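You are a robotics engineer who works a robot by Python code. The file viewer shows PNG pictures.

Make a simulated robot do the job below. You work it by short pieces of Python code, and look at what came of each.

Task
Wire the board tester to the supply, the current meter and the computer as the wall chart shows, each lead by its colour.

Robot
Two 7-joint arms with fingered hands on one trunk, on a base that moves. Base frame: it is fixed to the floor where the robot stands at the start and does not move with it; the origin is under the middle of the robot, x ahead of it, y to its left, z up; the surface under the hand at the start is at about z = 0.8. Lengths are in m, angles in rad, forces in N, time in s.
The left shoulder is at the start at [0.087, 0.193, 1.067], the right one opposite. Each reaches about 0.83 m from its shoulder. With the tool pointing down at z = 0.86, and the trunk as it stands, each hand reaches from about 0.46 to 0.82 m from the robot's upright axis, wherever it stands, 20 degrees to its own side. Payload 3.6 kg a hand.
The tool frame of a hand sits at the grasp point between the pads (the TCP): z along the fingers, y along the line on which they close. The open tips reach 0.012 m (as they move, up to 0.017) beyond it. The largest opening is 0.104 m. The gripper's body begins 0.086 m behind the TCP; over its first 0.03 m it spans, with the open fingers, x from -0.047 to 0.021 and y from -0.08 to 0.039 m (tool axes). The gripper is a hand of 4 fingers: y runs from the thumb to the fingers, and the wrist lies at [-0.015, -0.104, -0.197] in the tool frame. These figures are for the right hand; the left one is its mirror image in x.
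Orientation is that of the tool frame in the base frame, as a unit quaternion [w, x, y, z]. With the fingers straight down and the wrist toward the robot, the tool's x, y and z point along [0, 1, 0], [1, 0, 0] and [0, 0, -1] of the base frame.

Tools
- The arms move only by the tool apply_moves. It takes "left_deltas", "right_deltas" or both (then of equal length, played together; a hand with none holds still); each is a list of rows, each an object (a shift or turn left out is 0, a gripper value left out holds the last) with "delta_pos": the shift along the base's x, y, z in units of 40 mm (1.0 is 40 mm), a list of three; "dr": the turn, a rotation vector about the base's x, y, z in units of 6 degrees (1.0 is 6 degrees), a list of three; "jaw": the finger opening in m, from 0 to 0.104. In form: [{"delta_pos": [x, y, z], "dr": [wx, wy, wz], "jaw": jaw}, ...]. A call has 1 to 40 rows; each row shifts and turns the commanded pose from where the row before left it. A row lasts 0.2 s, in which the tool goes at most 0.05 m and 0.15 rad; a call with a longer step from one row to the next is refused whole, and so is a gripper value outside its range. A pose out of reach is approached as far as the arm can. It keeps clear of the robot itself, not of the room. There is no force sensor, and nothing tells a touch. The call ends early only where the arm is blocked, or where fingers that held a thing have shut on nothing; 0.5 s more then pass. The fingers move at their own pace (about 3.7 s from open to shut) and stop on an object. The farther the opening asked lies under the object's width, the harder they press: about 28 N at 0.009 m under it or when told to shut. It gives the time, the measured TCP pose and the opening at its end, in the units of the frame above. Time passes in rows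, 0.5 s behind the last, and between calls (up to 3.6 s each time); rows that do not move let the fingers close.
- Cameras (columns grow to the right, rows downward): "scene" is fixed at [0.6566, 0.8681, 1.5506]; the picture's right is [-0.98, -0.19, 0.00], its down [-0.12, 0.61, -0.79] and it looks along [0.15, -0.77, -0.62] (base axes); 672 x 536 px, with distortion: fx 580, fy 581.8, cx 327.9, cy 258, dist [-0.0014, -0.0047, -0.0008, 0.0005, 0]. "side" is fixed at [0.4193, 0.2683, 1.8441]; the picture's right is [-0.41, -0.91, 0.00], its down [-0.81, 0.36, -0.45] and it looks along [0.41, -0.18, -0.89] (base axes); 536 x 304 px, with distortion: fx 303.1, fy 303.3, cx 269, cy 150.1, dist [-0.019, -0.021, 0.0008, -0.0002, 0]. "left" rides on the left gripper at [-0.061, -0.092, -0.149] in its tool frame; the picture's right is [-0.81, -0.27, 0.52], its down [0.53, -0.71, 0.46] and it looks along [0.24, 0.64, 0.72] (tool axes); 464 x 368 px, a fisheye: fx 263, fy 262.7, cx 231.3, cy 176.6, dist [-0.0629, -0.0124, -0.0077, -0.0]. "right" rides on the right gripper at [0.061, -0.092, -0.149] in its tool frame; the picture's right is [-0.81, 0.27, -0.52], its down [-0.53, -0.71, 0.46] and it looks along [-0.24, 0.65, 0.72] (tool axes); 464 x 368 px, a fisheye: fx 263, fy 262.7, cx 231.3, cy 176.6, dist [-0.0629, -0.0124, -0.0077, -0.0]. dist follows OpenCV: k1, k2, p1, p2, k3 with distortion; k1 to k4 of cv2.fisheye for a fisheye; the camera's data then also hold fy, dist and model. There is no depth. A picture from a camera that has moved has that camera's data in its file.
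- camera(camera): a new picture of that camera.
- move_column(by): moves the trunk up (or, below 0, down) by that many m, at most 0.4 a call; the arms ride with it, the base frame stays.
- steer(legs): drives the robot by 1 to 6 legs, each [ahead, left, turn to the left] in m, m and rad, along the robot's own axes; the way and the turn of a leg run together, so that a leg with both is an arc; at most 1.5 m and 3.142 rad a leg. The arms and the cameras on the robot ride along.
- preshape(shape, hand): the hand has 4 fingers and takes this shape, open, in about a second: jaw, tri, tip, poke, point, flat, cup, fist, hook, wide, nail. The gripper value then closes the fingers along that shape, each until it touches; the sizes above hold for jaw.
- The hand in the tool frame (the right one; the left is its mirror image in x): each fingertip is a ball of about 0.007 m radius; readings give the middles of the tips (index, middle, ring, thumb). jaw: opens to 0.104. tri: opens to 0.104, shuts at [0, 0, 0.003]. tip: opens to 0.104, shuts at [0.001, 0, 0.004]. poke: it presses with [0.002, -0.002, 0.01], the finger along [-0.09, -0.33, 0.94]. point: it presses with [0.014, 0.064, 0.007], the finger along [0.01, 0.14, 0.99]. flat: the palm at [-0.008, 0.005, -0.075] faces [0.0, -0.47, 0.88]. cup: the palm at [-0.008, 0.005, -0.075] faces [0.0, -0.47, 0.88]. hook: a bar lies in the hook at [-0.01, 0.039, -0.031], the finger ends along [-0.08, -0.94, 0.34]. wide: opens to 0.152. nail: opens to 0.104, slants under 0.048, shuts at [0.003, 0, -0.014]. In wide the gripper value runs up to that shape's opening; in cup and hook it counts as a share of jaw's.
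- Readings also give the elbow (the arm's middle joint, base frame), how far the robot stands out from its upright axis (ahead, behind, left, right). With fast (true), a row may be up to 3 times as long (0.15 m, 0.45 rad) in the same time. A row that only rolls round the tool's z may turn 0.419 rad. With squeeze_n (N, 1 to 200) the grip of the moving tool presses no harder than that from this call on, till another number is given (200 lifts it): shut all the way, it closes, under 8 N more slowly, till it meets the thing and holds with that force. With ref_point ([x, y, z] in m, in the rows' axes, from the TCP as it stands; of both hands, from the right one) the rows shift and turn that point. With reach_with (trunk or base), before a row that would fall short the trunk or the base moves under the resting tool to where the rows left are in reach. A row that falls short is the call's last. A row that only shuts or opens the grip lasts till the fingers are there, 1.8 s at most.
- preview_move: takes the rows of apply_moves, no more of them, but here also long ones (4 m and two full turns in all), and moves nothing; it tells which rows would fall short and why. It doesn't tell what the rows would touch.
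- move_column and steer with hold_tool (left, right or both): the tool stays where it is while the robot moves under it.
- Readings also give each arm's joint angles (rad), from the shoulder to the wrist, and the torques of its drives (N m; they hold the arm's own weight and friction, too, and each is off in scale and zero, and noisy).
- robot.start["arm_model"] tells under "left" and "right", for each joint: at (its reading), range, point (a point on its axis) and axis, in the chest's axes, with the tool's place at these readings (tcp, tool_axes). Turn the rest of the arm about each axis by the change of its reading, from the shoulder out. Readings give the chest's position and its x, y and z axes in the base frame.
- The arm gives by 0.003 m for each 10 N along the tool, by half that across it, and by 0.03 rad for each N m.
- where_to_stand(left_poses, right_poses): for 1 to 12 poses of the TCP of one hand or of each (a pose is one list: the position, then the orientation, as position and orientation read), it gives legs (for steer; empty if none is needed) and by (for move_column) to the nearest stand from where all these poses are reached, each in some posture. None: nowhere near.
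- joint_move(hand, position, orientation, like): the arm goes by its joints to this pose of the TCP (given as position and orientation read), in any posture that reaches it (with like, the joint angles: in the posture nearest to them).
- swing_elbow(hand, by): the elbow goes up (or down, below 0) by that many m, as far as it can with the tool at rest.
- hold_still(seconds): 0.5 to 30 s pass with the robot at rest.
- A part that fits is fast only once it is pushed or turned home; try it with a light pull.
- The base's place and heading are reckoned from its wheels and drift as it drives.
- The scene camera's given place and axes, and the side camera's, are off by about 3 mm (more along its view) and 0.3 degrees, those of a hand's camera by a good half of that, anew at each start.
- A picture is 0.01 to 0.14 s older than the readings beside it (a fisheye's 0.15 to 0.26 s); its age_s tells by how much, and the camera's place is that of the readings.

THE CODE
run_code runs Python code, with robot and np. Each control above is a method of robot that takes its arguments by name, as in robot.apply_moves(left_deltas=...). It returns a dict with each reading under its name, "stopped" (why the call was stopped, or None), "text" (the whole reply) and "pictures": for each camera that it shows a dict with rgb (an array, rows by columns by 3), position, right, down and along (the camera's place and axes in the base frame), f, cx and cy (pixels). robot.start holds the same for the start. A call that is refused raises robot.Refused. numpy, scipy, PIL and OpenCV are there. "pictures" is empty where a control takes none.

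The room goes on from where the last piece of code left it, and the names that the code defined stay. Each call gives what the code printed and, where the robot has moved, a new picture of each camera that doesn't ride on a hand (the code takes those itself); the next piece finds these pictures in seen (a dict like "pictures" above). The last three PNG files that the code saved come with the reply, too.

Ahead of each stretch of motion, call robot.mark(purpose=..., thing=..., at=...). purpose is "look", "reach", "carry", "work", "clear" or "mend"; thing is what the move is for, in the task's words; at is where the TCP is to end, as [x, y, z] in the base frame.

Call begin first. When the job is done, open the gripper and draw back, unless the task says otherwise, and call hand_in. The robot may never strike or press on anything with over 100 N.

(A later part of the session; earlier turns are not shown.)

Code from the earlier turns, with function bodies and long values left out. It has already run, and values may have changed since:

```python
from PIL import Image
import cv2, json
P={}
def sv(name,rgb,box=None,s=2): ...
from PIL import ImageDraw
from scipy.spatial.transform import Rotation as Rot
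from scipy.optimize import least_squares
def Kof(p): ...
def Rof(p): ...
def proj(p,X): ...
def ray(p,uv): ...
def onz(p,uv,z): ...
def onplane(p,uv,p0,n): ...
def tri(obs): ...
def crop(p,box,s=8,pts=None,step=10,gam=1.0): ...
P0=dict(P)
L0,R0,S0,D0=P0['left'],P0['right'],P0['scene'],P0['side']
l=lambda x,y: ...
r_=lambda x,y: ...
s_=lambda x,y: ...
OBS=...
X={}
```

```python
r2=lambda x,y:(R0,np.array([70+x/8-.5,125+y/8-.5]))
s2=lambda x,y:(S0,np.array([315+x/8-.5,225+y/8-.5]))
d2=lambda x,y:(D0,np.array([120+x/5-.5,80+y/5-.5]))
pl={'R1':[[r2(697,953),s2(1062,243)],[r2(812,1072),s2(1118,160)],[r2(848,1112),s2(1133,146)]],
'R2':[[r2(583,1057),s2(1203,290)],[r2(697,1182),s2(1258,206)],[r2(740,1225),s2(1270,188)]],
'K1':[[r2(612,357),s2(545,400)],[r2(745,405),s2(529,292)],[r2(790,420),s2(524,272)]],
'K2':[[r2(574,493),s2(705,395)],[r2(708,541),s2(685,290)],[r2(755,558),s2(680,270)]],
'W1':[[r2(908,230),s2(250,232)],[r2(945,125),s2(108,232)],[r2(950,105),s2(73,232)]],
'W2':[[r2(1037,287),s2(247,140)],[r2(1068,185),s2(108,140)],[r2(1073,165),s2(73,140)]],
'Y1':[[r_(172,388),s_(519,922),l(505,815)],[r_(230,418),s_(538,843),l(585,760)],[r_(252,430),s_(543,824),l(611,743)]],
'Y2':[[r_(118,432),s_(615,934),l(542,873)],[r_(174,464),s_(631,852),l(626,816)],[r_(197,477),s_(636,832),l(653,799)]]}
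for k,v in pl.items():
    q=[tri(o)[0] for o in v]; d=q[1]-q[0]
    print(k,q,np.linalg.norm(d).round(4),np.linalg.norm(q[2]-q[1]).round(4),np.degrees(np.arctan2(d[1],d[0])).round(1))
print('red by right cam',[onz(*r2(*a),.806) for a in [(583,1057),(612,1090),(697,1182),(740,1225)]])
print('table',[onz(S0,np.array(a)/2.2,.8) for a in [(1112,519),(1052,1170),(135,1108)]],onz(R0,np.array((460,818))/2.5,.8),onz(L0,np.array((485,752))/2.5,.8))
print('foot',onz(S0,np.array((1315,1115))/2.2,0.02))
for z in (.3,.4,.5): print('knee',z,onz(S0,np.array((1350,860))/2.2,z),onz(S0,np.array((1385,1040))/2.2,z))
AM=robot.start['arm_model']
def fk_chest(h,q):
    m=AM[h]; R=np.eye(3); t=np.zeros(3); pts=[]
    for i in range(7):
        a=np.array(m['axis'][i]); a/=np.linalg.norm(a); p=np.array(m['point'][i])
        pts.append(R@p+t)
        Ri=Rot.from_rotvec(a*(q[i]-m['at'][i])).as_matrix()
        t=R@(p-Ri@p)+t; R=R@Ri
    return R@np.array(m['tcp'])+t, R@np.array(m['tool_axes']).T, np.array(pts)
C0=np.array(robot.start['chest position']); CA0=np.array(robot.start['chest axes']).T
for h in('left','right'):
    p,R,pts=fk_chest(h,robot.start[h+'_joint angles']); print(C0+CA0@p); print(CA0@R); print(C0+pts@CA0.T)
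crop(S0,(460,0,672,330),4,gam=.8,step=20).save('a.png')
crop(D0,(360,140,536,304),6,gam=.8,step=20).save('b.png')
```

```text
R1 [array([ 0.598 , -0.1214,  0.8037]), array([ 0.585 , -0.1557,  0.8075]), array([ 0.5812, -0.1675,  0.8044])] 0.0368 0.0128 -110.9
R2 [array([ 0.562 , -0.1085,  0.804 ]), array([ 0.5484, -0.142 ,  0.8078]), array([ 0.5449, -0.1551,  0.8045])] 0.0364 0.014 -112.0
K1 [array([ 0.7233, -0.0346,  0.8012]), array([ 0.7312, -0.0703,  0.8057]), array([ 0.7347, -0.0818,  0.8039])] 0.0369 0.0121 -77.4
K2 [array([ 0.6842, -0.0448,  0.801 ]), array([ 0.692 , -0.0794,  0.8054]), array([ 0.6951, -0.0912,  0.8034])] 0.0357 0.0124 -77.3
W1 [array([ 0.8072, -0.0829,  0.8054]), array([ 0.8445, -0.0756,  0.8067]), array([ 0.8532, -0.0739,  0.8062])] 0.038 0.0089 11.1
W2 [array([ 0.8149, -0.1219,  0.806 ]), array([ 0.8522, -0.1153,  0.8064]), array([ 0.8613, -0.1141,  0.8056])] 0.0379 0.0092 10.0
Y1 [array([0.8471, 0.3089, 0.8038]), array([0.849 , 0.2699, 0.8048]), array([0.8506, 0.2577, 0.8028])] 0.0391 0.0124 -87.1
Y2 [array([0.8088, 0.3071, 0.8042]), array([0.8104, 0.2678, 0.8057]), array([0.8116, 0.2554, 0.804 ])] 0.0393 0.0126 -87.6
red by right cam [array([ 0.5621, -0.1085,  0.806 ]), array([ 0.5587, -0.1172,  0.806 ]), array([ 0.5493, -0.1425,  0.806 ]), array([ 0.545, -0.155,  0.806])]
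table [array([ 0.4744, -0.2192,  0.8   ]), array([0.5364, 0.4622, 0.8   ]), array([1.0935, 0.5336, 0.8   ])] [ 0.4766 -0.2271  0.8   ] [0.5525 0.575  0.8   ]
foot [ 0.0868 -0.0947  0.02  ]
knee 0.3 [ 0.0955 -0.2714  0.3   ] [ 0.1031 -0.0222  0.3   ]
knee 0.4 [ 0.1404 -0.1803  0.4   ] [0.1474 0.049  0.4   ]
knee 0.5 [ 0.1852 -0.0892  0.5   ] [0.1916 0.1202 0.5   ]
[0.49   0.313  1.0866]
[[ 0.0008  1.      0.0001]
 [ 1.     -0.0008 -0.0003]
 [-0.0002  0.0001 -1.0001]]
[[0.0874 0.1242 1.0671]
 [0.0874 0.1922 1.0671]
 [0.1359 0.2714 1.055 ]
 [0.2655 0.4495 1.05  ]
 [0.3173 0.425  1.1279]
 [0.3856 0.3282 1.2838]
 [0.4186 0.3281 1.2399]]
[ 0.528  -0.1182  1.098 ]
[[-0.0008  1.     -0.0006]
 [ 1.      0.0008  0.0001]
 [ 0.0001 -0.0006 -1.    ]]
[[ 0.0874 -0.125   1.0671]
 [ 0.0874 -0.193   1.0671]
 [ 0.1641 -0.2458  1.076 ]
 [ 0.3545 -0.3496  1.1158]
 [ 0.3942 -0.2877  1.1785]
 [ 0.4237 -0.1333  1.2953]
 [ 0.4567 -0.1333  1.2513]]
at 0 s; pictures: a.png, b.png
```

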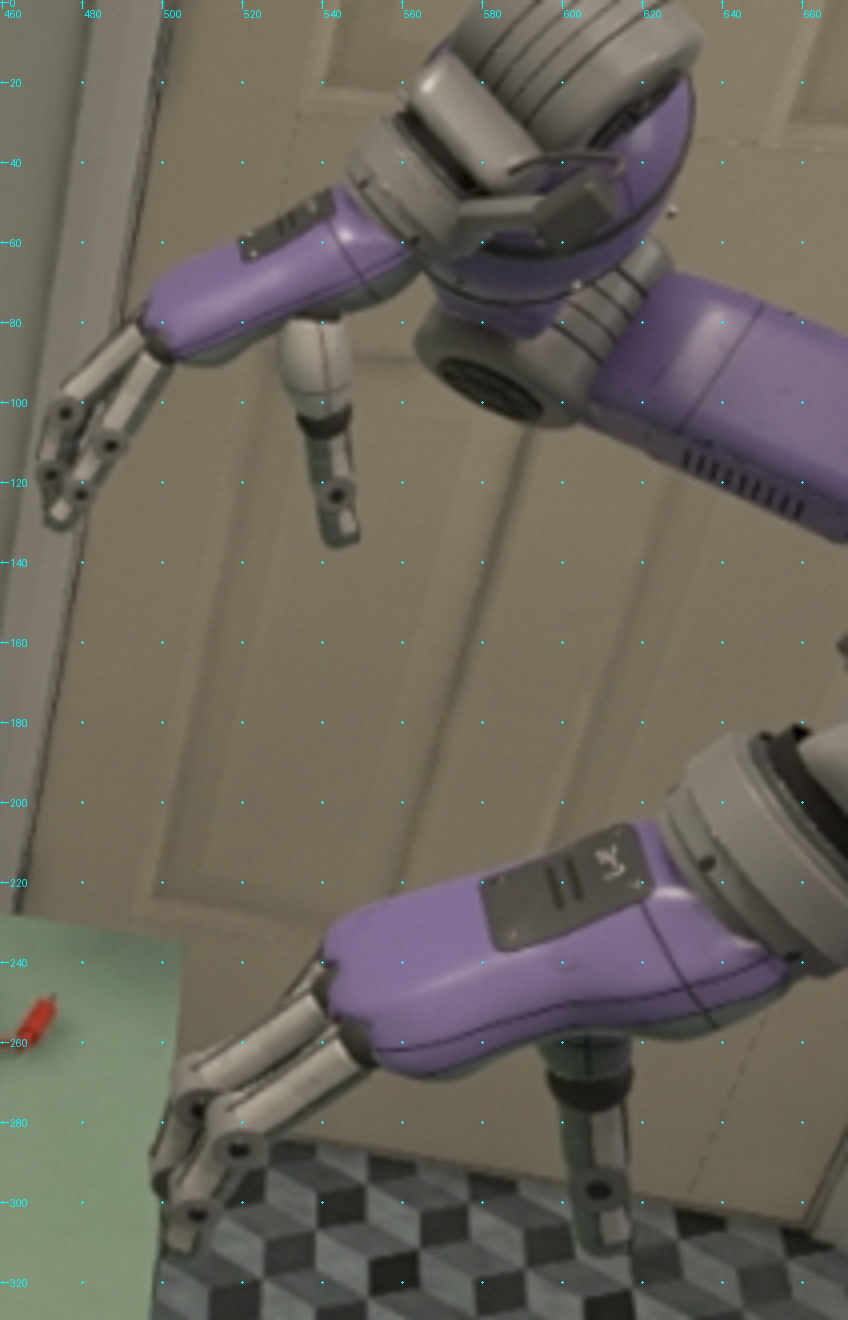

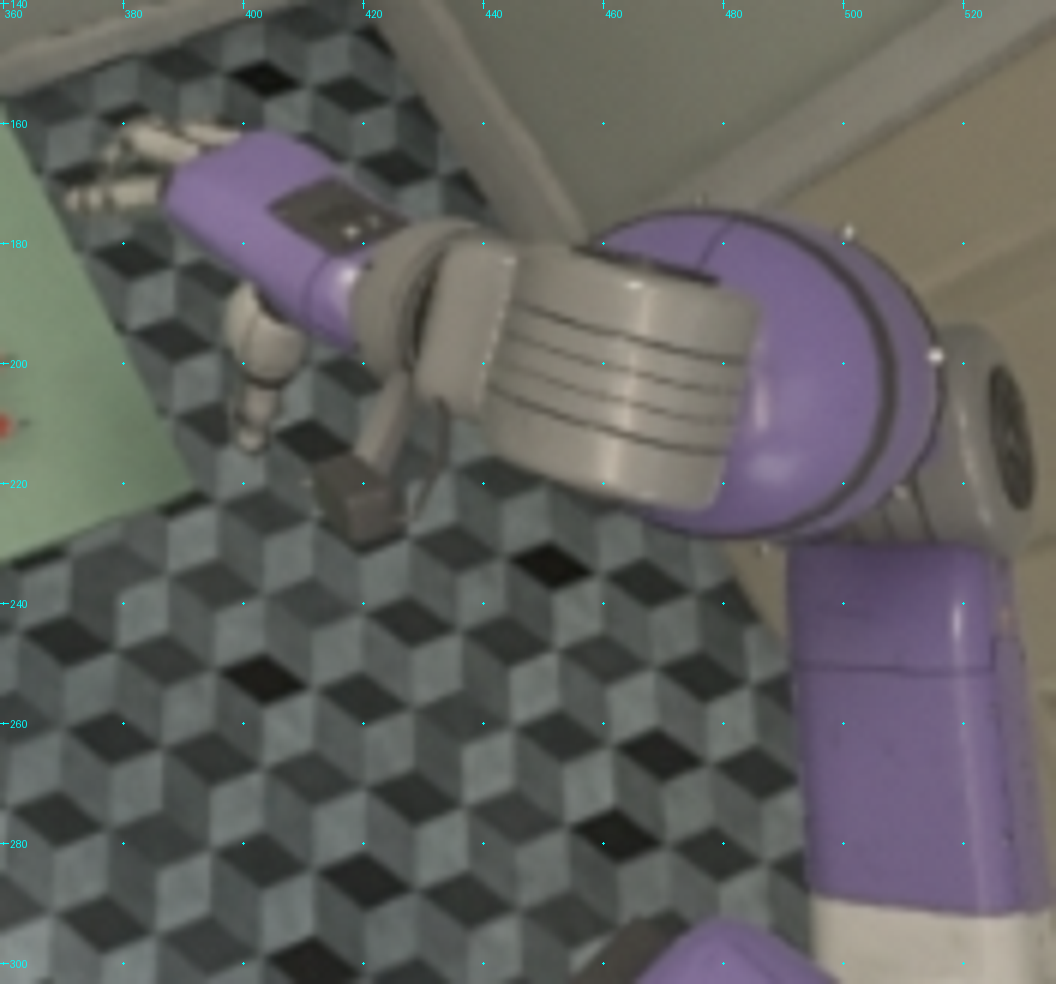

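```python
YAW=np.radians(-5.45)
def Rtool(h,yaw,roll=0,tilt=0):
    """plug points along yaw, index side forward; roll>0 brings the wrist over the TCP; tilt>0 leans the wrist away from the pin"""
    d=np.array([np.cos(yaw),np.sin(yaw),0]); z=np.array([0,0,-1.])
    s=1 if h=='right' else -1
    x=s*d; y=np.cross(z,x); R=np.c_[x,y,z]
    return R@Rot.from_rotvec([roll,0,0]).as_matrix()@Rot.from_rotvec([0,s*tilt,0]).as_matrix()
def q2R(q): return Rot.from_quat([q[1],q[2],q[3],q[0]]).as_matrix()
def R2q(R):
    q=Rot.from_matrix(R).as_quat(); return [float(q[3]),float(q[0]),float(q[1]),float(q[2])]
def Rz(a): return Rot.from_rotvec([0,0,a]).as_matrix()
rad=np.radians
print(Rtool('left',0,rad(28))@[0.015,-0.104,-0.197],Rtool('right',0,rad(28),rad(10))@[-0.015,-0.104,-0.197],Rtool('left',0,0,rad(10))@[0.015,-0.104,-0.197])
U=np.array([np.cos(YAW),np.sin(YAW),0]); V=np.array([-U[1],U[0],0]); Z=np.array([0,0,1.])
picks={'Y1':([0.8483,0.284,0.812],-87),'Y2':([0.810,0.282,0.812],-87.5),'K1':([0.728,-0.057,.812],-77),'K2':([0.689,-0.066,.812],-77),'R1':([0.590,-0.1426,.812],-111),'R2':([0.554,-0.129,.812],-111)}
def ik(h,p,R,stand,q0=None,C=C0,CA=CA0):
    Rb=Rz(stand[2]); pl_=Rb.T@(np.array(p)-[stand[0],stand[1],0]); Rl=Rb.T@R
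    pc=CA.T@(pl_-C); Rc=CA.T@Rl
    rg=np.array(AM[h]['range']); q0=np.clip(np.array(AM[h]['at'] if q0 is None else q0),rg[:,0]+.01,rg[:,1]-.01); mid=rg.mean(1); hw=(rg[:,1]-rg[:,0])/2
    def f(q):
        a,b,_=fk_chest(h,q); return np.r_[(a-pc)*10,Rot.from_matrix(b@Rc.T).as_rotvec()*2,0.01*((q-mid)/hw)**3]
    s=least_squares(f,q0,bounds=(rg[:,0],rg[:,1]),max_nfev=60); return s.x,np.linalg.norm(s.fun[:6]),Rb@(C+CA@fk_chest(h,s.x)[2][3])+[stand[0],stand[1],0]
for stand in [(0.30,-0.05,YAW),(0.30,0.05,YAW)]:
    print('stand',stand)
    for k,(p,y) in picks.items():
        q,e,el=ik('left',p,Rtool('left',rad(y)),stand); print(k,q.round(2),round(e,3),el.round(2))
    for k in ['SM','OUT','TM','USB']:
        for ro in (0,30):
            q,e,el=ik('left',X[k]-0.02*U,Rtool('left',YAW,rad(ro)),stand); print(k,ro,q.round(2),round(e,3),el.round(2))
    for k in ['TM','DATA','USB']:
        for ro in (0,30):
            q,e,el=ik('right',X[k]-0.02*U,Rtool('right',YAW,rad(ro)),stand); print('right',k,ro,q.round(2),round(e,3),el.round(2))
ps=[list(map(float,p))+R2q(Rtool('left',rad(y))) for p,y in picks.values()]+[list(map(float,X[k]-0.015*U))+R2q(Rtool('left',YAW,rad(20))) for k in ['SM','SP','OUT','TM']]
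print(robot.where_to_stand(left_poses=ps)['text'])
```

```text
[-0.015   0.0007  0.2228] [-0.049   0.002   0.2178] [-0.049  -0.104   0.1914]
stand (0.3, -0.05, np.float64(-0.09512044423369097))
Y1 [ 0.91  1.32 -0.33  1.98  0.94 -1.14  0.7 ] 0.0 [0.49 0.43 0.99]
Y2 [ 0.56  1.59 -0.18  2.12  0.97 -0.92  0.92] 0.0 [0.46 0.44 1.07]
K1 [ 2.26  0.4  -1.87  2.3   0.95 -1.72  2.25] 0.0 [0.71 0.2  1.09]
K2 [ 2.32  0.29 -1.93  2.37  1.02 -1.74  2.44] 0.0 [0.71 0.17 1.1 ]
R1 [ 2.26  0.03 -1.87  2.49  0.87 -1.71  2.22] 0.0 [0.71 0.08 1.09]
R2 [ 2.19 -0.08 -1.84  2.51  0.93 -1.86  2.31] 0.118 [0.71 0.05 1.06]
SM 0 [ 1.71  1.   -0.85  1.09  0.55 -1.68  1.45] 0.0 [0.61 0.36 1.  ]
SM 30 [ 2.06  0.77 -0.62  0.2   0.6  -1.55  0.92] 0.046 [0.66 0.31 1.06]
OUT 0 [ 2.32  0.81 -1.87  1.58  1.2  -1.82  2.31] 0.0 [0.66 0.32 1.09]
OUT 30 [ 2.14  1.01 -1.53  1.47  1.44 -1.64  2.02] 0.0 [0.62 0.36 1.06]
TM 0 [ 2.41  0.34 -2.02  1.47  1.52 -1.8   2.62] 0.0 [0.71 0.18 1.13]
TM 30 [ 2.15  0.69 -1.54  1.58  1.47 -1.68  2.45] 0.0 [0.68 0.28 1.06]
USB 0 [ 2.32 -0.18 -1.96  0.96  1.62 -1.89  2.62] 0.0 [0.7  0.02 1.1 ]
USB 30 [ 2.22  0.23 -1.65  1.35  1.58 -1.62  2.69] 0.0 [0.72 0.15 1.08]
right TM 0 [ 2.13 -0.4  -1.57  0.73 -1.93  1.96 -0.53] 0.469 [ 0.66 -0.13  1.06]
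right TM 30 [ 2.23 -0.25 -1.7   0.8  -1.5   1.61 -0.52] 0.0 [ 0.67 -0.17  1.08]
right DATA 0 [ 2.14 -0.4  -1.64  0.61 -1.91  2.01 -0.64] 0.128 [ 0.66 -0.13  1.06]
right DATA 30 [ 2.26 -0.02 -1.73  1.1  -1.47  1.58 -0.46] 0.0 [ 0.68 -0.24  1.09]
right USB 0 [ 2.38 -0.07 -2.02  1.11 -1.47  1.83 -0.49] 0.0 [ 0.68 -0.23  1.12]
right USB 30 [ 2.29  0.33 -1.75  1.43 -1.49  1.55 -0.48] 0.0 [ 0.66 -0.35  1.1 ]
stand (0.3, 0.05, np.float64(-0.09512044423369097))
Y1 [ 1.33  1.16 -0.78  2.11  0.78 -1.34  0.97] 0.0 [0.54 0.5  0.97]
Y2 [ 1.33  1.28 -0.84  2.25  0.78 -1.31  1.08] 0.0 [0.52 0.52 1.  ]
K1 [ 2.29  0.06 -1.86  2.    1.07 -1.69  2.29] 0.0 [0.72 0.19 1.09]
K2 [ 2.32 -0.03 -1.87  2.06  1.13 -1.72  2.42] 0.0 [0.71 0.17 1.1 ]
R1 [ 2.2  -0.21 -1.78  2.13  0.92 -1.7   2.1 ] 0.0 [0.69 0.11 1.07]
R2 [ 2.23 -0.28 -1.8   2.22  0.96 -1.75  2.24] 0.0 [0.69 0.09 1.08]
SM 0 [ 1.76  0.96 -1.01  1.33  0.64 -1.87  1.71] 0.0 [0.62 0.45 1.  ]
SM 30 [ 2.09  1.03 -1.43  0.97  1.38 -1.6   1.51] 0.0 [0.61 0.47 1.06]
OUT 0 [ 2.38  0.54 -1.97  1.52  1.38 -1.81  2.49] 0.0 [0.69 0.34 1.11]
OUT 30 [ 2.17  0.83 -1.58  1.53  1.48 -1.64  2.27] 0.0 [0.66 0.42 1.07]
TM 0 [ 2.37  0.04 -2.01  1.18  1.61 -1.83  2.62] 0.0 [0.71 0.19 1.12]
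TM 30 [ 2.21  0.42 -1.63  1.44  1.55 -1.63  2.58] 0.0 [0.71 0.31 1.08]
USB 0 [ 2.13 -0.4  -1.57  0.64  1.17 -1.99  2.52] 0.278 [0.67 0.06 1.05]
USB 30 [ 2.19 -0.11 -1.6   0.96  1.54 -1.66  2.64] 0.0 [0.7  0.14 1.07]
right TM 0 [ 2.22 -0.38 -1.9   0.58 -1.65  1.94 -0.69] 0.0 [ 0.66 -0.04  1.07]
right TM 30 [ 2.27  0.08 -1.75  1.18 -1.47  1.56 -0.49] 0.0 [ 0.68 -0.18  1.09]
right DATA 0 [ 2.34 -0.13 -2.    0.97 -1.5   1.85 -0.56] 0.0 [ 0.68 -0.11  1.1 ]
right DATA 30 [ 2.28  0.27 -1.75  1.34 -1.49  1.55 -0.51] 0.0 [ 0.67 -0.23  1.1 ]
right USB 0 [ 2.42  0.21 -2.06  1.35 -1.55  1.78 -0.53] 0.0 [ 0.67 -0.22  1.13]
right USB 30 [ 2.28  0.57 -1.74  1.51 -1.55  1.57 -0.64] 0.0 [ 0.63 -0.32  1.09]
legs: [[0.3, 0.075, 0.0], [0.0, 0.0, -0.262]]
by: 0.0
at 0 s; pictures: scene, side
```

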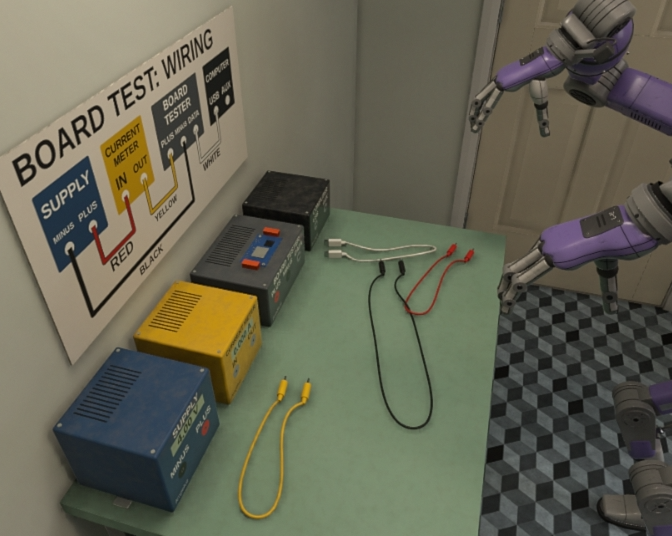

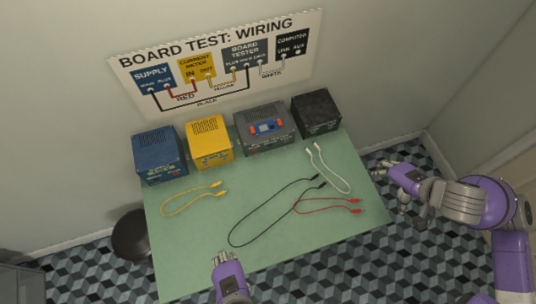

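```python
def row(p0,R0_,p1,R1,jaw=None):
    r={'delta_pos':((np.array(p1)-p0)/0.04).tolist(),'dr':(Rot.from_matrix(R1@R0_.T).as_rotvec()/rad(6)).tolist()}
    if jaw is not None: r['jaw']=float(jaw)
    return r
ST=robot.start
def cur(h): return np.array(ST[h+'_position']),q2R(ST[h+'_orientation'])
def prev(h,poses,stand=(0,0,0)):
    p,R=cur(h); rows=[]; Rb=Rz(stand[2])
    for a,b in poses:
        a=Rb.T@(np.array(a)-[stand[0],stand[1],0]); b=Rb.T@b
        rows.append(row(p,R,a,b)); p,R=a,b
    return robot.preview_move(**{h+'_deltas':rows})['text']
def pk(k,dz=0): return (np.array(picks[k][0])+[0,0,dz],Rtool('left',rad(picks[k][1])))
def ins(k,back=0.015,ro=20,h='left',tilt=0): return (X[k]-back*U,Rtool(h,YAW,rad(ro),rad(tilt)))
for stand in [(0.29,0.05,YAW),(0.30,0.07,rad(-15)),(0.26,0.07,YAW)]:
    print('====',stand)
    print(prev('left',[pk('Y1',.06),pk('Y1'),pk('Y1',.04),ins('OUT',.1),ins('OUT'),pk('Y2',.05),pk('Y2'),ins('TP',.1),ins('TP'),pk('K1',.05),pk('K1')],stand))
    print(prev('left',[pk('K1',.05),pk('K1'),ins('SM',.1),ins('SM'),pk('K2',.05),pk('K2'),ins('TM',.1),ins('TM'),pk('R1',.05),pk('R1'),ins('SP',.1),ins('SP')],stand))
```

```text
==== (0.29, 0.05, np.float64(-0.09512044423369097))
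every row is in reach
left fingertips at the last pose, as now bent (base frame): [[0.504, -0.052, 0.809], [0.499, -0.036, 0.808], [0.495, -0.019, 0.812], [0.391, -0.084, 0.81]]
every row is in reach
left fingertips at the last pose, as now bent (base frame): [[0.595, 0.467, 0.818], [0.578, 0.468, 0.817], [0.561, 0.47, 0.82], [0.589, 0.358, 0.86]]
==== (0.3, 0.07, np.float64(-0.2617993877991494))
every row is in reach
left fingertips at the last pose, as now bent (base frame): [[0.501, 0.01, 0.809], [0.494, 0.025, 0.808], [0.487, 0.041, 0.812], [0.395, -0.04, 0.81]]
left hand would fall short: row 11 (row 11: joint 4 at its end (1 is at the shoulder); short by 0.407 m and 1.257 rad; another posture of the arm reaches the last pose; with reach_with the robot looks for a place from which the rows are in reach)
left fingertips at the last pose, as now bent (base frame): [[0.505, 0.538, 0.818], [0.488, 0.535, 0.817], [0.471, 0.535, 0.82], [0.517, 0.429, 0.86]]
==== (0.26, 0.07, np.float64(-0.09512044423369097))
every row is in reach
left fingertips at the last pose, as now bent (base frame): [[0.535, -0.069, 0.809], [0.531, -0.053, 0.808], [0.526, -0.036, 0.812], [0.422, -0.101, 0.81]]
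every row is in reach
left fingertips at the last pose, as now bent (base frame): [[0.627, 0.45, 0.818], [0.61, 0.451, 0.817], [0.593, 0.453, 0.82], [0.621, 0.341, 0.86]]
at 0 s; pictures: scene, side
```

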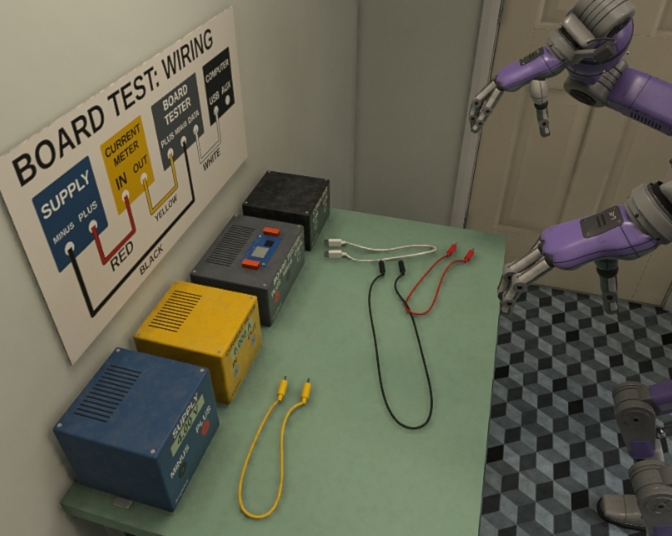

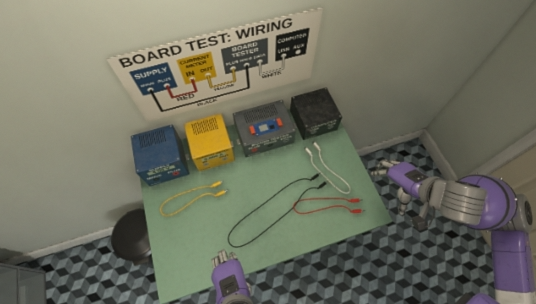

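```python
robot.mark(purpose='reach',thing='yellow lead',at=[0.797,0.326,1.087])
ST=robot.steer(legs=[[0.277,0.073,float(YAW)]])
print(ST['text'])
PICS={'L0':L0,'R0':R0,'S0':S0,'D0':D0}
def shot(c,name=None):
    r=robot.camera(camera=c); p=r['pictures'][c]
    p['st']={k:v for k,v in ST.items() if k not in('pictures','text','arm_model')}
    if name: PICS[name]=p
    return p
L1=shot('left','L1');R1=shot('right','R1')
print(robot.camera(camera='left').keys())
sv('a.png',L1['rgb'],None,3);sv('b.png',R1['rgb'],None,3)
```

```text
t: 2.4
left_position: [0.8018, 0.3338, 1.086]
left_orientation: [0.001, 0.736, 0.677, 0.0]
left_grip_width: 0.1037
left_shape: jaw
left_fingertips: [[-0.0053, 0.0581, 0.0028], [0.0106, 0.0595, 0.0047], [0.0273, 0.0605, -0.0005], [0.0003, -0.0585, 0.0019]]
left_joint angles: [1.927, 1.007, -0.426, 1.918, 1.248, -2.011, 0.578]
left_joint torques: [11.46, 2.65, 4.8, -0.15, -0.35, 0.47, -0.09]
left_elbow: [0.5893, 0.4859, 1.0493]
right_position: [0.8037, -0.1005, 1.098]
right_orientation: [0.0, 0.735, 0.678, 0.0]
right_grip_width: 0.1038
right_shape: jaw
right_fingertips: [[0.0063, 0.058, 0.0038], [-0.0114, 0.0594, 0.0037], [-0.0276, 0.0585, 0.0002], [-0.0003, -0.0592, 0.0024]]
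right_joint angles: [2.288, 0.599, -0.932, 1.838, -1.932, 1.967, -2.117]
right_joint torques: [14.36, -0.93, 5.31, -0.64, -0.5, -0.38, 0.02]
right_elbow: [0.6108, -0.3179, 1.1135]
trunk travel left (down, up): [-0.297, 0.24]
robot x, y, heading: [0.2835, 0.0602, -0.083]
stands out: [0.604, 0.285, 0.528, 0.425]
chest position: [0.3589, 0.0547, 1.0777]
chest axes: [[0.8219, -0.0674, -0.5656], [0.0816, 0.9967, -0.0001], [0.5637, -0.0461, 0.8247]]
dict_keys(['stopped', 'text', 'taken', 'pictures'])
at 2 s; pictures: scene, side, a.png, b.png
```

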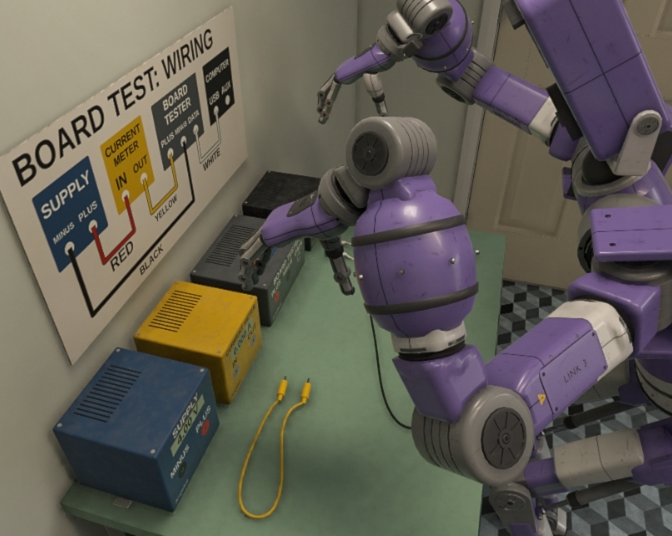

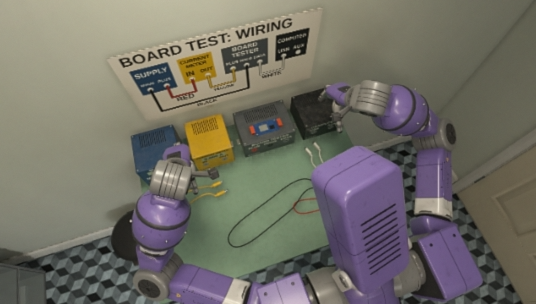

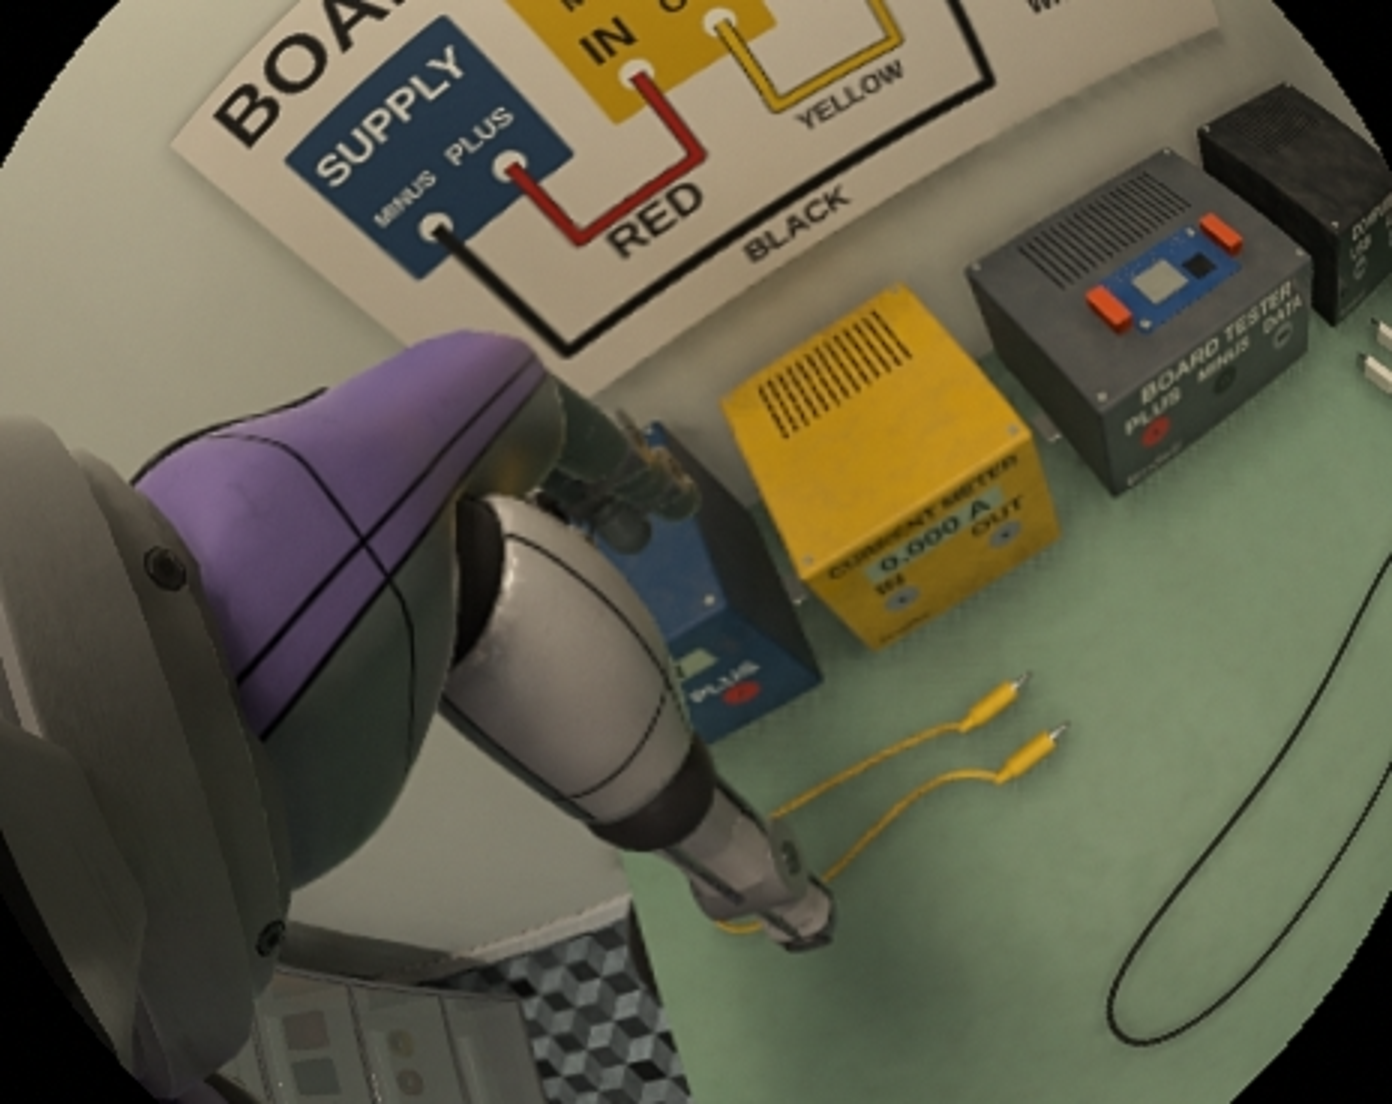

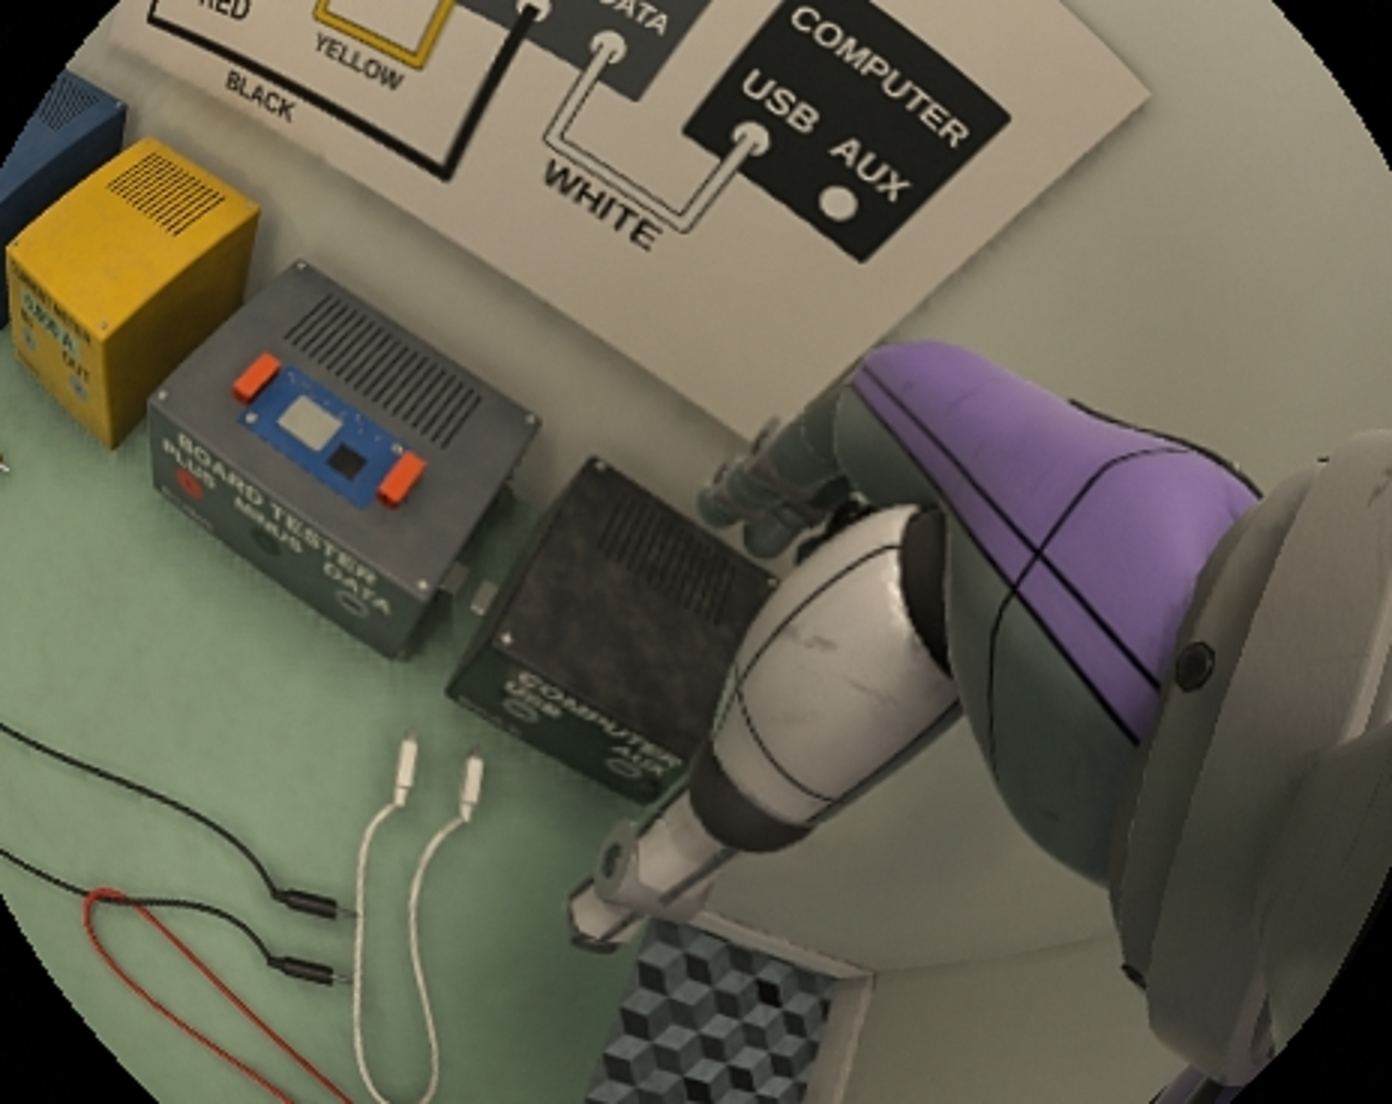

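```python
from scipy.spatial.transform import Slerp
from scipy.ndimage import gaussian_filter1d
def mkrows(h,wps,jaw=None,vs=0.035,ws=0.12,n=None,start=None,smooth=0.35):
    p,R=cur(h) if start is None else start
    ps=[p]+[np.array(w[0],float) for w in wps]; Rs=[R]+[w[1] for w in wps]
    t=[0]
    for i in range(1,len(ps)):
        t.append(t[-1]+max(np.linalg.norm(ps[i]-ps[i-1])/vs,Rot.from_matrix(Rs[i]@Rs[i-1].T).magnitude()/ws,1e-3))
    t=np.array(t); T=t[-1]; ps=np.array(ps)
    if n is None: n=int(np.ceil(T+(1.0 if T>1.5 else 0)))
    w=np.ones(n)
    if n>=3: w[0]=w[-1]=.5
    s=np.clip(np.cumsum(w)/w.sum()*T,0,T)
    sl=Slerp(t,Rot.from_matrix(np.array(Rs)))
    def pos(a):
        hw=min(a,T-a,smooth*2); aa=np.linspace(a-hw,a+hw,9)
        return np.array([np.interp(aa,t,ps[:,j]).mean() for j in range(3)])
    rows=[]
    for i,a in enumerate(s):
        p1=pos(a); R1_=sl(a).as_matrix(); rows.append(row(p,R,p1,R1_,jaw if i==0 else None)); p,R=p1,R1_
    return rows
LOG=[]
def rep(h):
    p,R=cur(h); d=R[:,0]*(1 if h=='right' else -1)
    print(h,'t',ST['t'],'p',p,'yaw %.2f pitch %.2f roll %.2f'%(np.degrees(np.arctan2(d[1],d[0])),np.degrees(np.arcsin(d[2])),np.degrees(np.arctan2(-R[2,1],-R[2,2]))),'w',ST[h+'_grip_width'],'stopped',ST['stopped'])
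    print('  tips',ST[h+'_fingertips']); print('  q',ST[h+'_joint angles'],'tau',ST[h+'_joint torques'],'elbow',ST[h+'_elbow'],'chest',ST['chest position'])
def run(h,rows,check=True,**kw):
    global ST
    a={h+'_deltas':rows} if isinstance(h,str) else {k+'_deltas':v for k,v in zip(h,rows)}
    if check:
        t=robot.preview_move(**a)['text']
        if 'every row is in reach' not in t: print('NOT RUN:',t); raise RuntimeError('preview')
    ST=robot.apply_moves(**a,**kw); LOG.append({k:v for k,v in ST.items() if k!='pictures'})
    if ST['stopped']: print(ST['text'])
    for k in ([h] if isinstance(h,str) else h): rep(k)
def go(h,wps,jaw=None,vs=0.035,ws=0.12,n=None,**kw): run(h,mkrows(h,wps,jaw,vs,ws,n),**kw)
robot.mark(purpose='reach',thing='yellow lead, first plug',at=[0.848,0.285,0.812])
ST=robot.preshape(shape='tri',hand='left'); rep('left')
go('left',[([0.815,0.30,0.95],Rtool('left',rad(-90)))],jaw=0.026,vs=0.025)
print(ST['pictures'].keys())
L2=shot('left','L2'); sv('a.png',L2['rgb'],None,3)
```

```text
left t 3.2 p [0.8018 0.3339 1.0863] yaw -94.78 pitch 0.08 roll -0.08 w 0.102 stopped None
  tips [[-0.0098, 0.058, 0.0034], [0.0092, 0.0592, 0.004], [0.0251, -0.006, -0.0524], [0.0003, -0.0605, 0.0019]]
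  q [1.927, 1.007, -0.426, 1.918, 1.248, -2.011, 0.578] tau [11.42, 2.41, 4.64, -0.24, -0.35, 0.52, -0.06] elbow [0.5889, 0.4858, 1.0509] chest [0.3589, 0.0548, 1.0777]
left t 5.2 p [0.8161 0.2976 0.9506] yaw -90.00 pitch 0.08 roll 0.08 w 0.0252 stopped None
  tips [[-0.0093, 0.0191, 0.004], [0.0087, 0.0193, 0.0042], [0.025, -0.0077, -0.0556], [-0.0001, -0.0204, 0.0038]]
  q [1.627, 1.143, -0.628, 2.149, 1.093, -1.653, 0.843] tau [10.72, 5.26, 6.33, 0.45, -0.47, 0.39, -0.03] elbow [0.5493, 0.513, 1.0128] chest [0.3588, 0.0548, 1.0781]
dict_keys([])
at 5 s; pictures: scene, side, a.png
```

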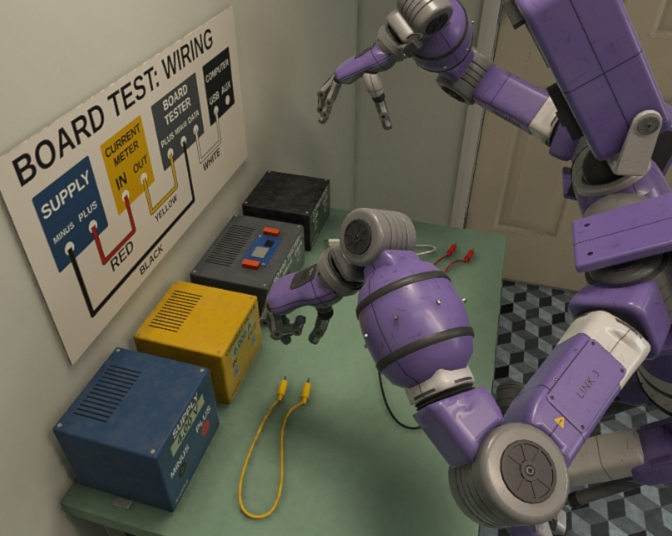

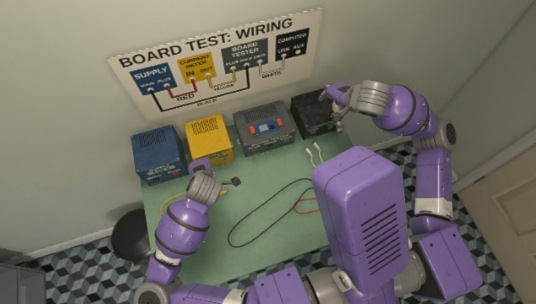

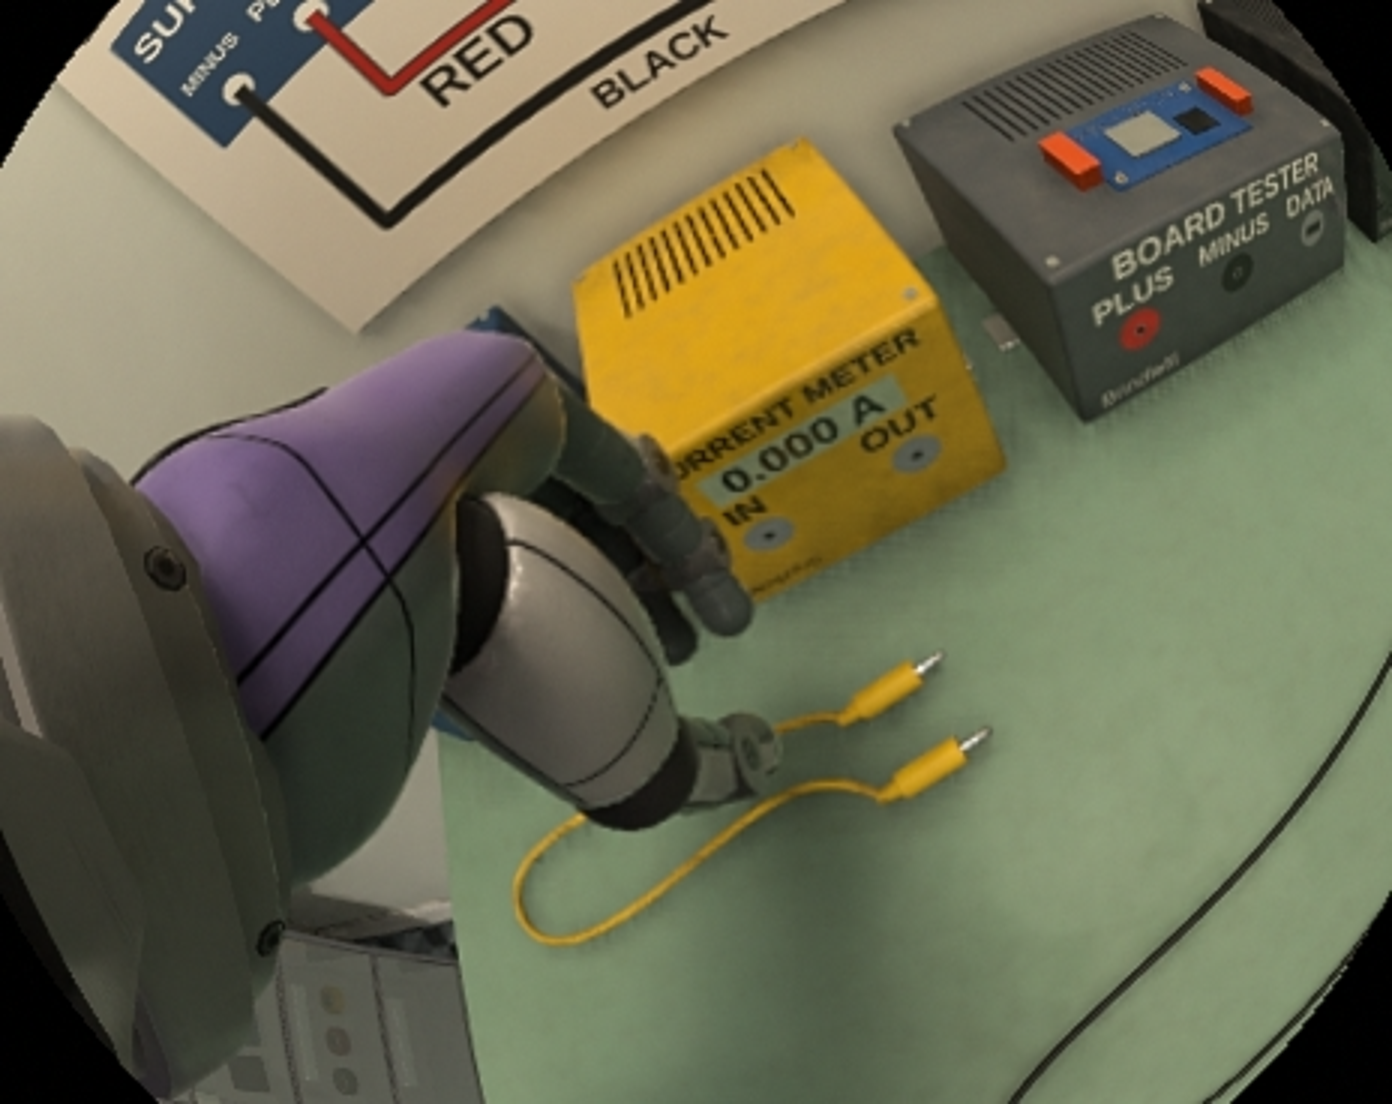

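```python
from scipy.special import erf
def rays(p,uv):
    uv=np.asarray(uv,float)
    if p['model']=='fisheye':
        x=(uv[:,0]-p['cx'])/p['f']; y=(uv[:,1]-p['cy'])/p['fy']; td=np.maximum(np.hypot(x,y),1e-12); th=td.copy(); k=p['dist']
        for i in range(25): th=td/(1+k[0]*th**2+k[1]*th**4+k[2]*th**6+k[3]*th**8)
        d=np.c_[x/td*np.sin(th),y/td*np.sin(th),np.cos(th)]
    else:
        n=cv2.undistortPoints(uv.reshape(-1,1,2),Kof(p),np.array(p['dist'],float)).reshape(-1,2); d=np.c_[n,np.ones(len(n))]; d/=np.linalg.norm(d,axis=1)[:,None]
    return d@Rof(p)
def fitdisc(p,uv0,c,n,e1,e2,Rr,hole=0.004,freeR=False,sig=0.8):
    img=(np.asarray(p['rgb'],float)/255)
    c=onplane(p,uv0,c,n); Rf=Rr
    for it in range(3):
        uc=proj(p,c)[0]; J=np.c_[proj(p,c+1e-3*e1)[0]-uc,proj(p,c+1e-3*e2)[0]-uc]*1e3; Ji=np.linalg.inv(J)
        w=int(np.abs(J).sum(1).max()*Rf+5)
        uu,vv=np.meshgrid(np.arange(int(uc[0])-w,int(uc[0])+w+2),np.arange(int(uc[1])-w,int(uc[1])+w+2)); uv=np.c_[uu.ravel(),vv.ravel()]
        uv=uv[(uv[:,0]>=0)&(uv[:,1]>=0)&(uv[:,0]<img.shape[1])&(uv[:,1]<img.shape[0])]
        d=rays(p,uv); Q=p['position']+d*(((c-p['position'])@n)/(d@n))[:,None]-c; ab=np.c_[Q@e1,Q@e2]
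        def sd(x,ab):
            q=ab-x[:2]*1e-3; r=np.linalg.norm(q,axis=1)+1e-9; g=np.linalg.norm((q/r[:,None])@Ji,axis=1)
            return (Rf+(x[2]*1e-3 if freeR else 0)-r)/g,r,g
        s,r,g=sd(np.zeros(3),ab); m=(s>-2.5)&((r>hole+1.0*g) if hole else True)
        I=img[uv[m,1],uv[m,0]]; abm=ab[m]
        def f(x):
            a=.5+.5*erf(sd(x,abm)[0]/sig/1.414); A=np.c_[a,1-a]; co=np.linalg.lstsq(A,I,rcond=None)[0]; return np.r_[(A@co-I).ravel(),1e-4*x]
        so=least_squares(f,np.zeros(3),diff_step=None,loss='soft_l1',f_scale=.03); c=c+so.x[0]*1e-3*e1+so.x[1]*1e-3*e2
        if freeR: Rf+=so.x[2]*1e-3
    return proj(p,c)[0],Rf,np.sqrt(np.mean(so.fun**2))
t3=lambda x,y:np.array([x/3-.5,y/3-.5]); t25=lambda x,y:np.array([x/2.5-.5,y/2.5-.5]); t22=lambda x,y:np.array([x/2.2-.5,y/2.2-.5])
SOCK=['SM','SP','IN','OUT','TP','TM','DATA','USB','AUX']
init={k:{} for k in PICS}
for k,o in OBS.items():
    if k in SOCK or 'scr' in k:
        for p,uv in o: init[[n for n in PICS if PICS[n] is p][0]][k]=uv
init['L0']['AUX']=l(1334,172)[1]; X['AUX']=X['USB']-0.07*V
init['L1']={'SP':t3(742,693),'IN':t3(902,599),'OUT':t3(1005,535),'TP':t3(1156,433),'TM':t3(1225,381),'DATA':t3(1283,336),'t_scr1':t3(1103,397),'t_scr2':t3(1299,252),'c_scr1':t3(1334,227),'s_scr':t3(709,600),'m_scr':t3(1013,430),'m_scr2':t3(808,560),'t_scr3':t3(977,267),'t_scr4':t3(1167,153),'b1':t3(1145,324),'b2':t3(1190,232),'c_scr2':t3(1206,130)}
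init['R1']={'OUT':t3(79,388),'TP':t3(188,485),'TM':t3(265,541),'DATA':t3(352,604),'USB':t3(520,711),'AUX':t3(624,768),'t_scr1':t3(163,396),'t_scr2':t3(423,584),'c_scr1':t3(506,637),'m_scr':t3(104,325),'t_scr3':t3(301,266),'t_scr4':t3(531,420),'b1':t3(252,418),'b2':t3(398,449),'c_scr2':t3(598,465)}
init['L2']={'IN':t3(768,534),'OUT':t3(917,454),'TP':t3(1140,329),'TM':t3(1237,272),'DATA':t3(1313,228),'t_scr1':t3(1052,261),'t_scr2':t3(1326,124),'m_scr':t3(909,294),'t_scr3':t3(908,123),'b1':t3(1121,177),'b2':t3(1185,87)}
init['S0'].update({'m_scr2':s_(275,727)[1],'t_scr3':s_(178,406)[1],'t_scr4':s_(345,183)[1],'b1':s_(453,377)[1],'b2':s_(440,264)[1],'c_scr2':s_(385,130)[1]})
init['D0']={'SP':d2(278,467)[1],'IN':d2(430,420)[1],'OUT':d2(524,394)[1],'TP':d2(670,351)[1],'t_scr1':d2(624,319)[1],'t_scr2':d2(866,249)[1],'c_scr1':d2(933,230)[1],'s_scr':d2(290,393)[1],'c_scr2':d2(864,88)[1],'t_scr3':d2(574,168)[1]}
for k in ['m_scr2','t_scr3','t_scr4','b1','b2','c_scr2']: X[k]=tri([(PICS[n],o[k]) for n,o in init.items() if k in o])[0]
FO={}
def measure(n,ini,show=False):
    p=PICS[n]; FO.setdefault(n,{})
    for k,uv in ini.items():
        try:
            if k in SOCK: u,Rr,e=fitdisc(p,uv,X[k],U,V,Z,0.011,0.003 if p['model']=='fisheye' else 0,freeR=n in('L2',))
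            else: u,Rr,e=fitdisc(p,uv,X[k],Z,U,V,0.003,0)
        except Exception as ex: print(n,k,'fail',ex); continue
        if show: print(n,k,(u-uv).round(2),round(Rr,4),round(e,3))
        FO[n][k]=u if np.linalg.norm(u-uv)<1.0 or show=='any' else uv
for n in init: measure(n,init[n],show=n in('L2','R1'))
print(L2['position'],cur('left')[0]+cur('left')[1]@[-0.061,-0.092,-0.149])
crop(L2,(235,130,345,280),9).save('a.png')
crop(L2,(350,50,460,130),10,gam=.7).save('b.png')
crop(R1,(20,180,230,340),6,gam=.8).save('c.png')
```

```text
code9:23: RuntimeWarning: divide by zero encountered in divide
  return (Rf+(x[2]*1e-3 if freeR else 0)-r)/g,r,g
R1 OUT [-0.23 -0.16] 0.011 0.045
R1 TP [ 0.35 -0.61] 0.011 0.055
R1 TM [0.22 0.52] 0.011 0.053
R1 DATA [ 0.14 -0.45] 0.011 0.055
R1 USB [ 0.44 -0.63] 0.011 0.071
R1 AUX [ 0.41 -0.08] 0.011 0.06
R1 t_scr1 [-0.21 -0.2 ] 0.003 0.053
R1 t_scr2 [-0.19  0.39] 0.003 0.038
R1 c_scr1 [0.27 0.52] 0.003 0.036
R1 m_scr [0.12 0.21] 0.003 0.042
R1 t_scr3 [ 2.65 -7.49] 0.003 0.021
R1 t_scr4 [ 0.17 -0.63] 0.003 0.057
R1 b1 [-0.24  0.  ] 0.003 0.038
R1 b2 [-0.18 -0.09] 0.003 0.085
R1 c_scr2 [ 0.49 -5.74] 0.003 0.042
L2 IN [0.52 0.26] 0.0105 0.017
L2 OUT [-0.09  0.18] 0.0104 0.018
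L2 TP [0.17 0.04] 0.0107 0.025
L2 TM [0.27 0.3 ] 0.0108 0.011
L2 DATA [-0.02 -0.04] 0.0109 0.044
L2 t_scr1 [0.15 0.12] 0.003 0.027
L2 t_scr2 [-0.42 -0.06] 0.003 0.1
L2 m_scr [ 0.46 -0.01] 0.003 0.021
L2 t_scr3 [-5.39 -3.67] 0.003 0.034
L2 b1 [0.17 0.28] 0.003 0.048
L2 b2 [-0.16  0.07] 0.003 0.045
[0.7236 0.2368 1.0986] [0.7243 0.2368 1.0998]
at 5 s; pictures: a.png, b.png, c.png
```

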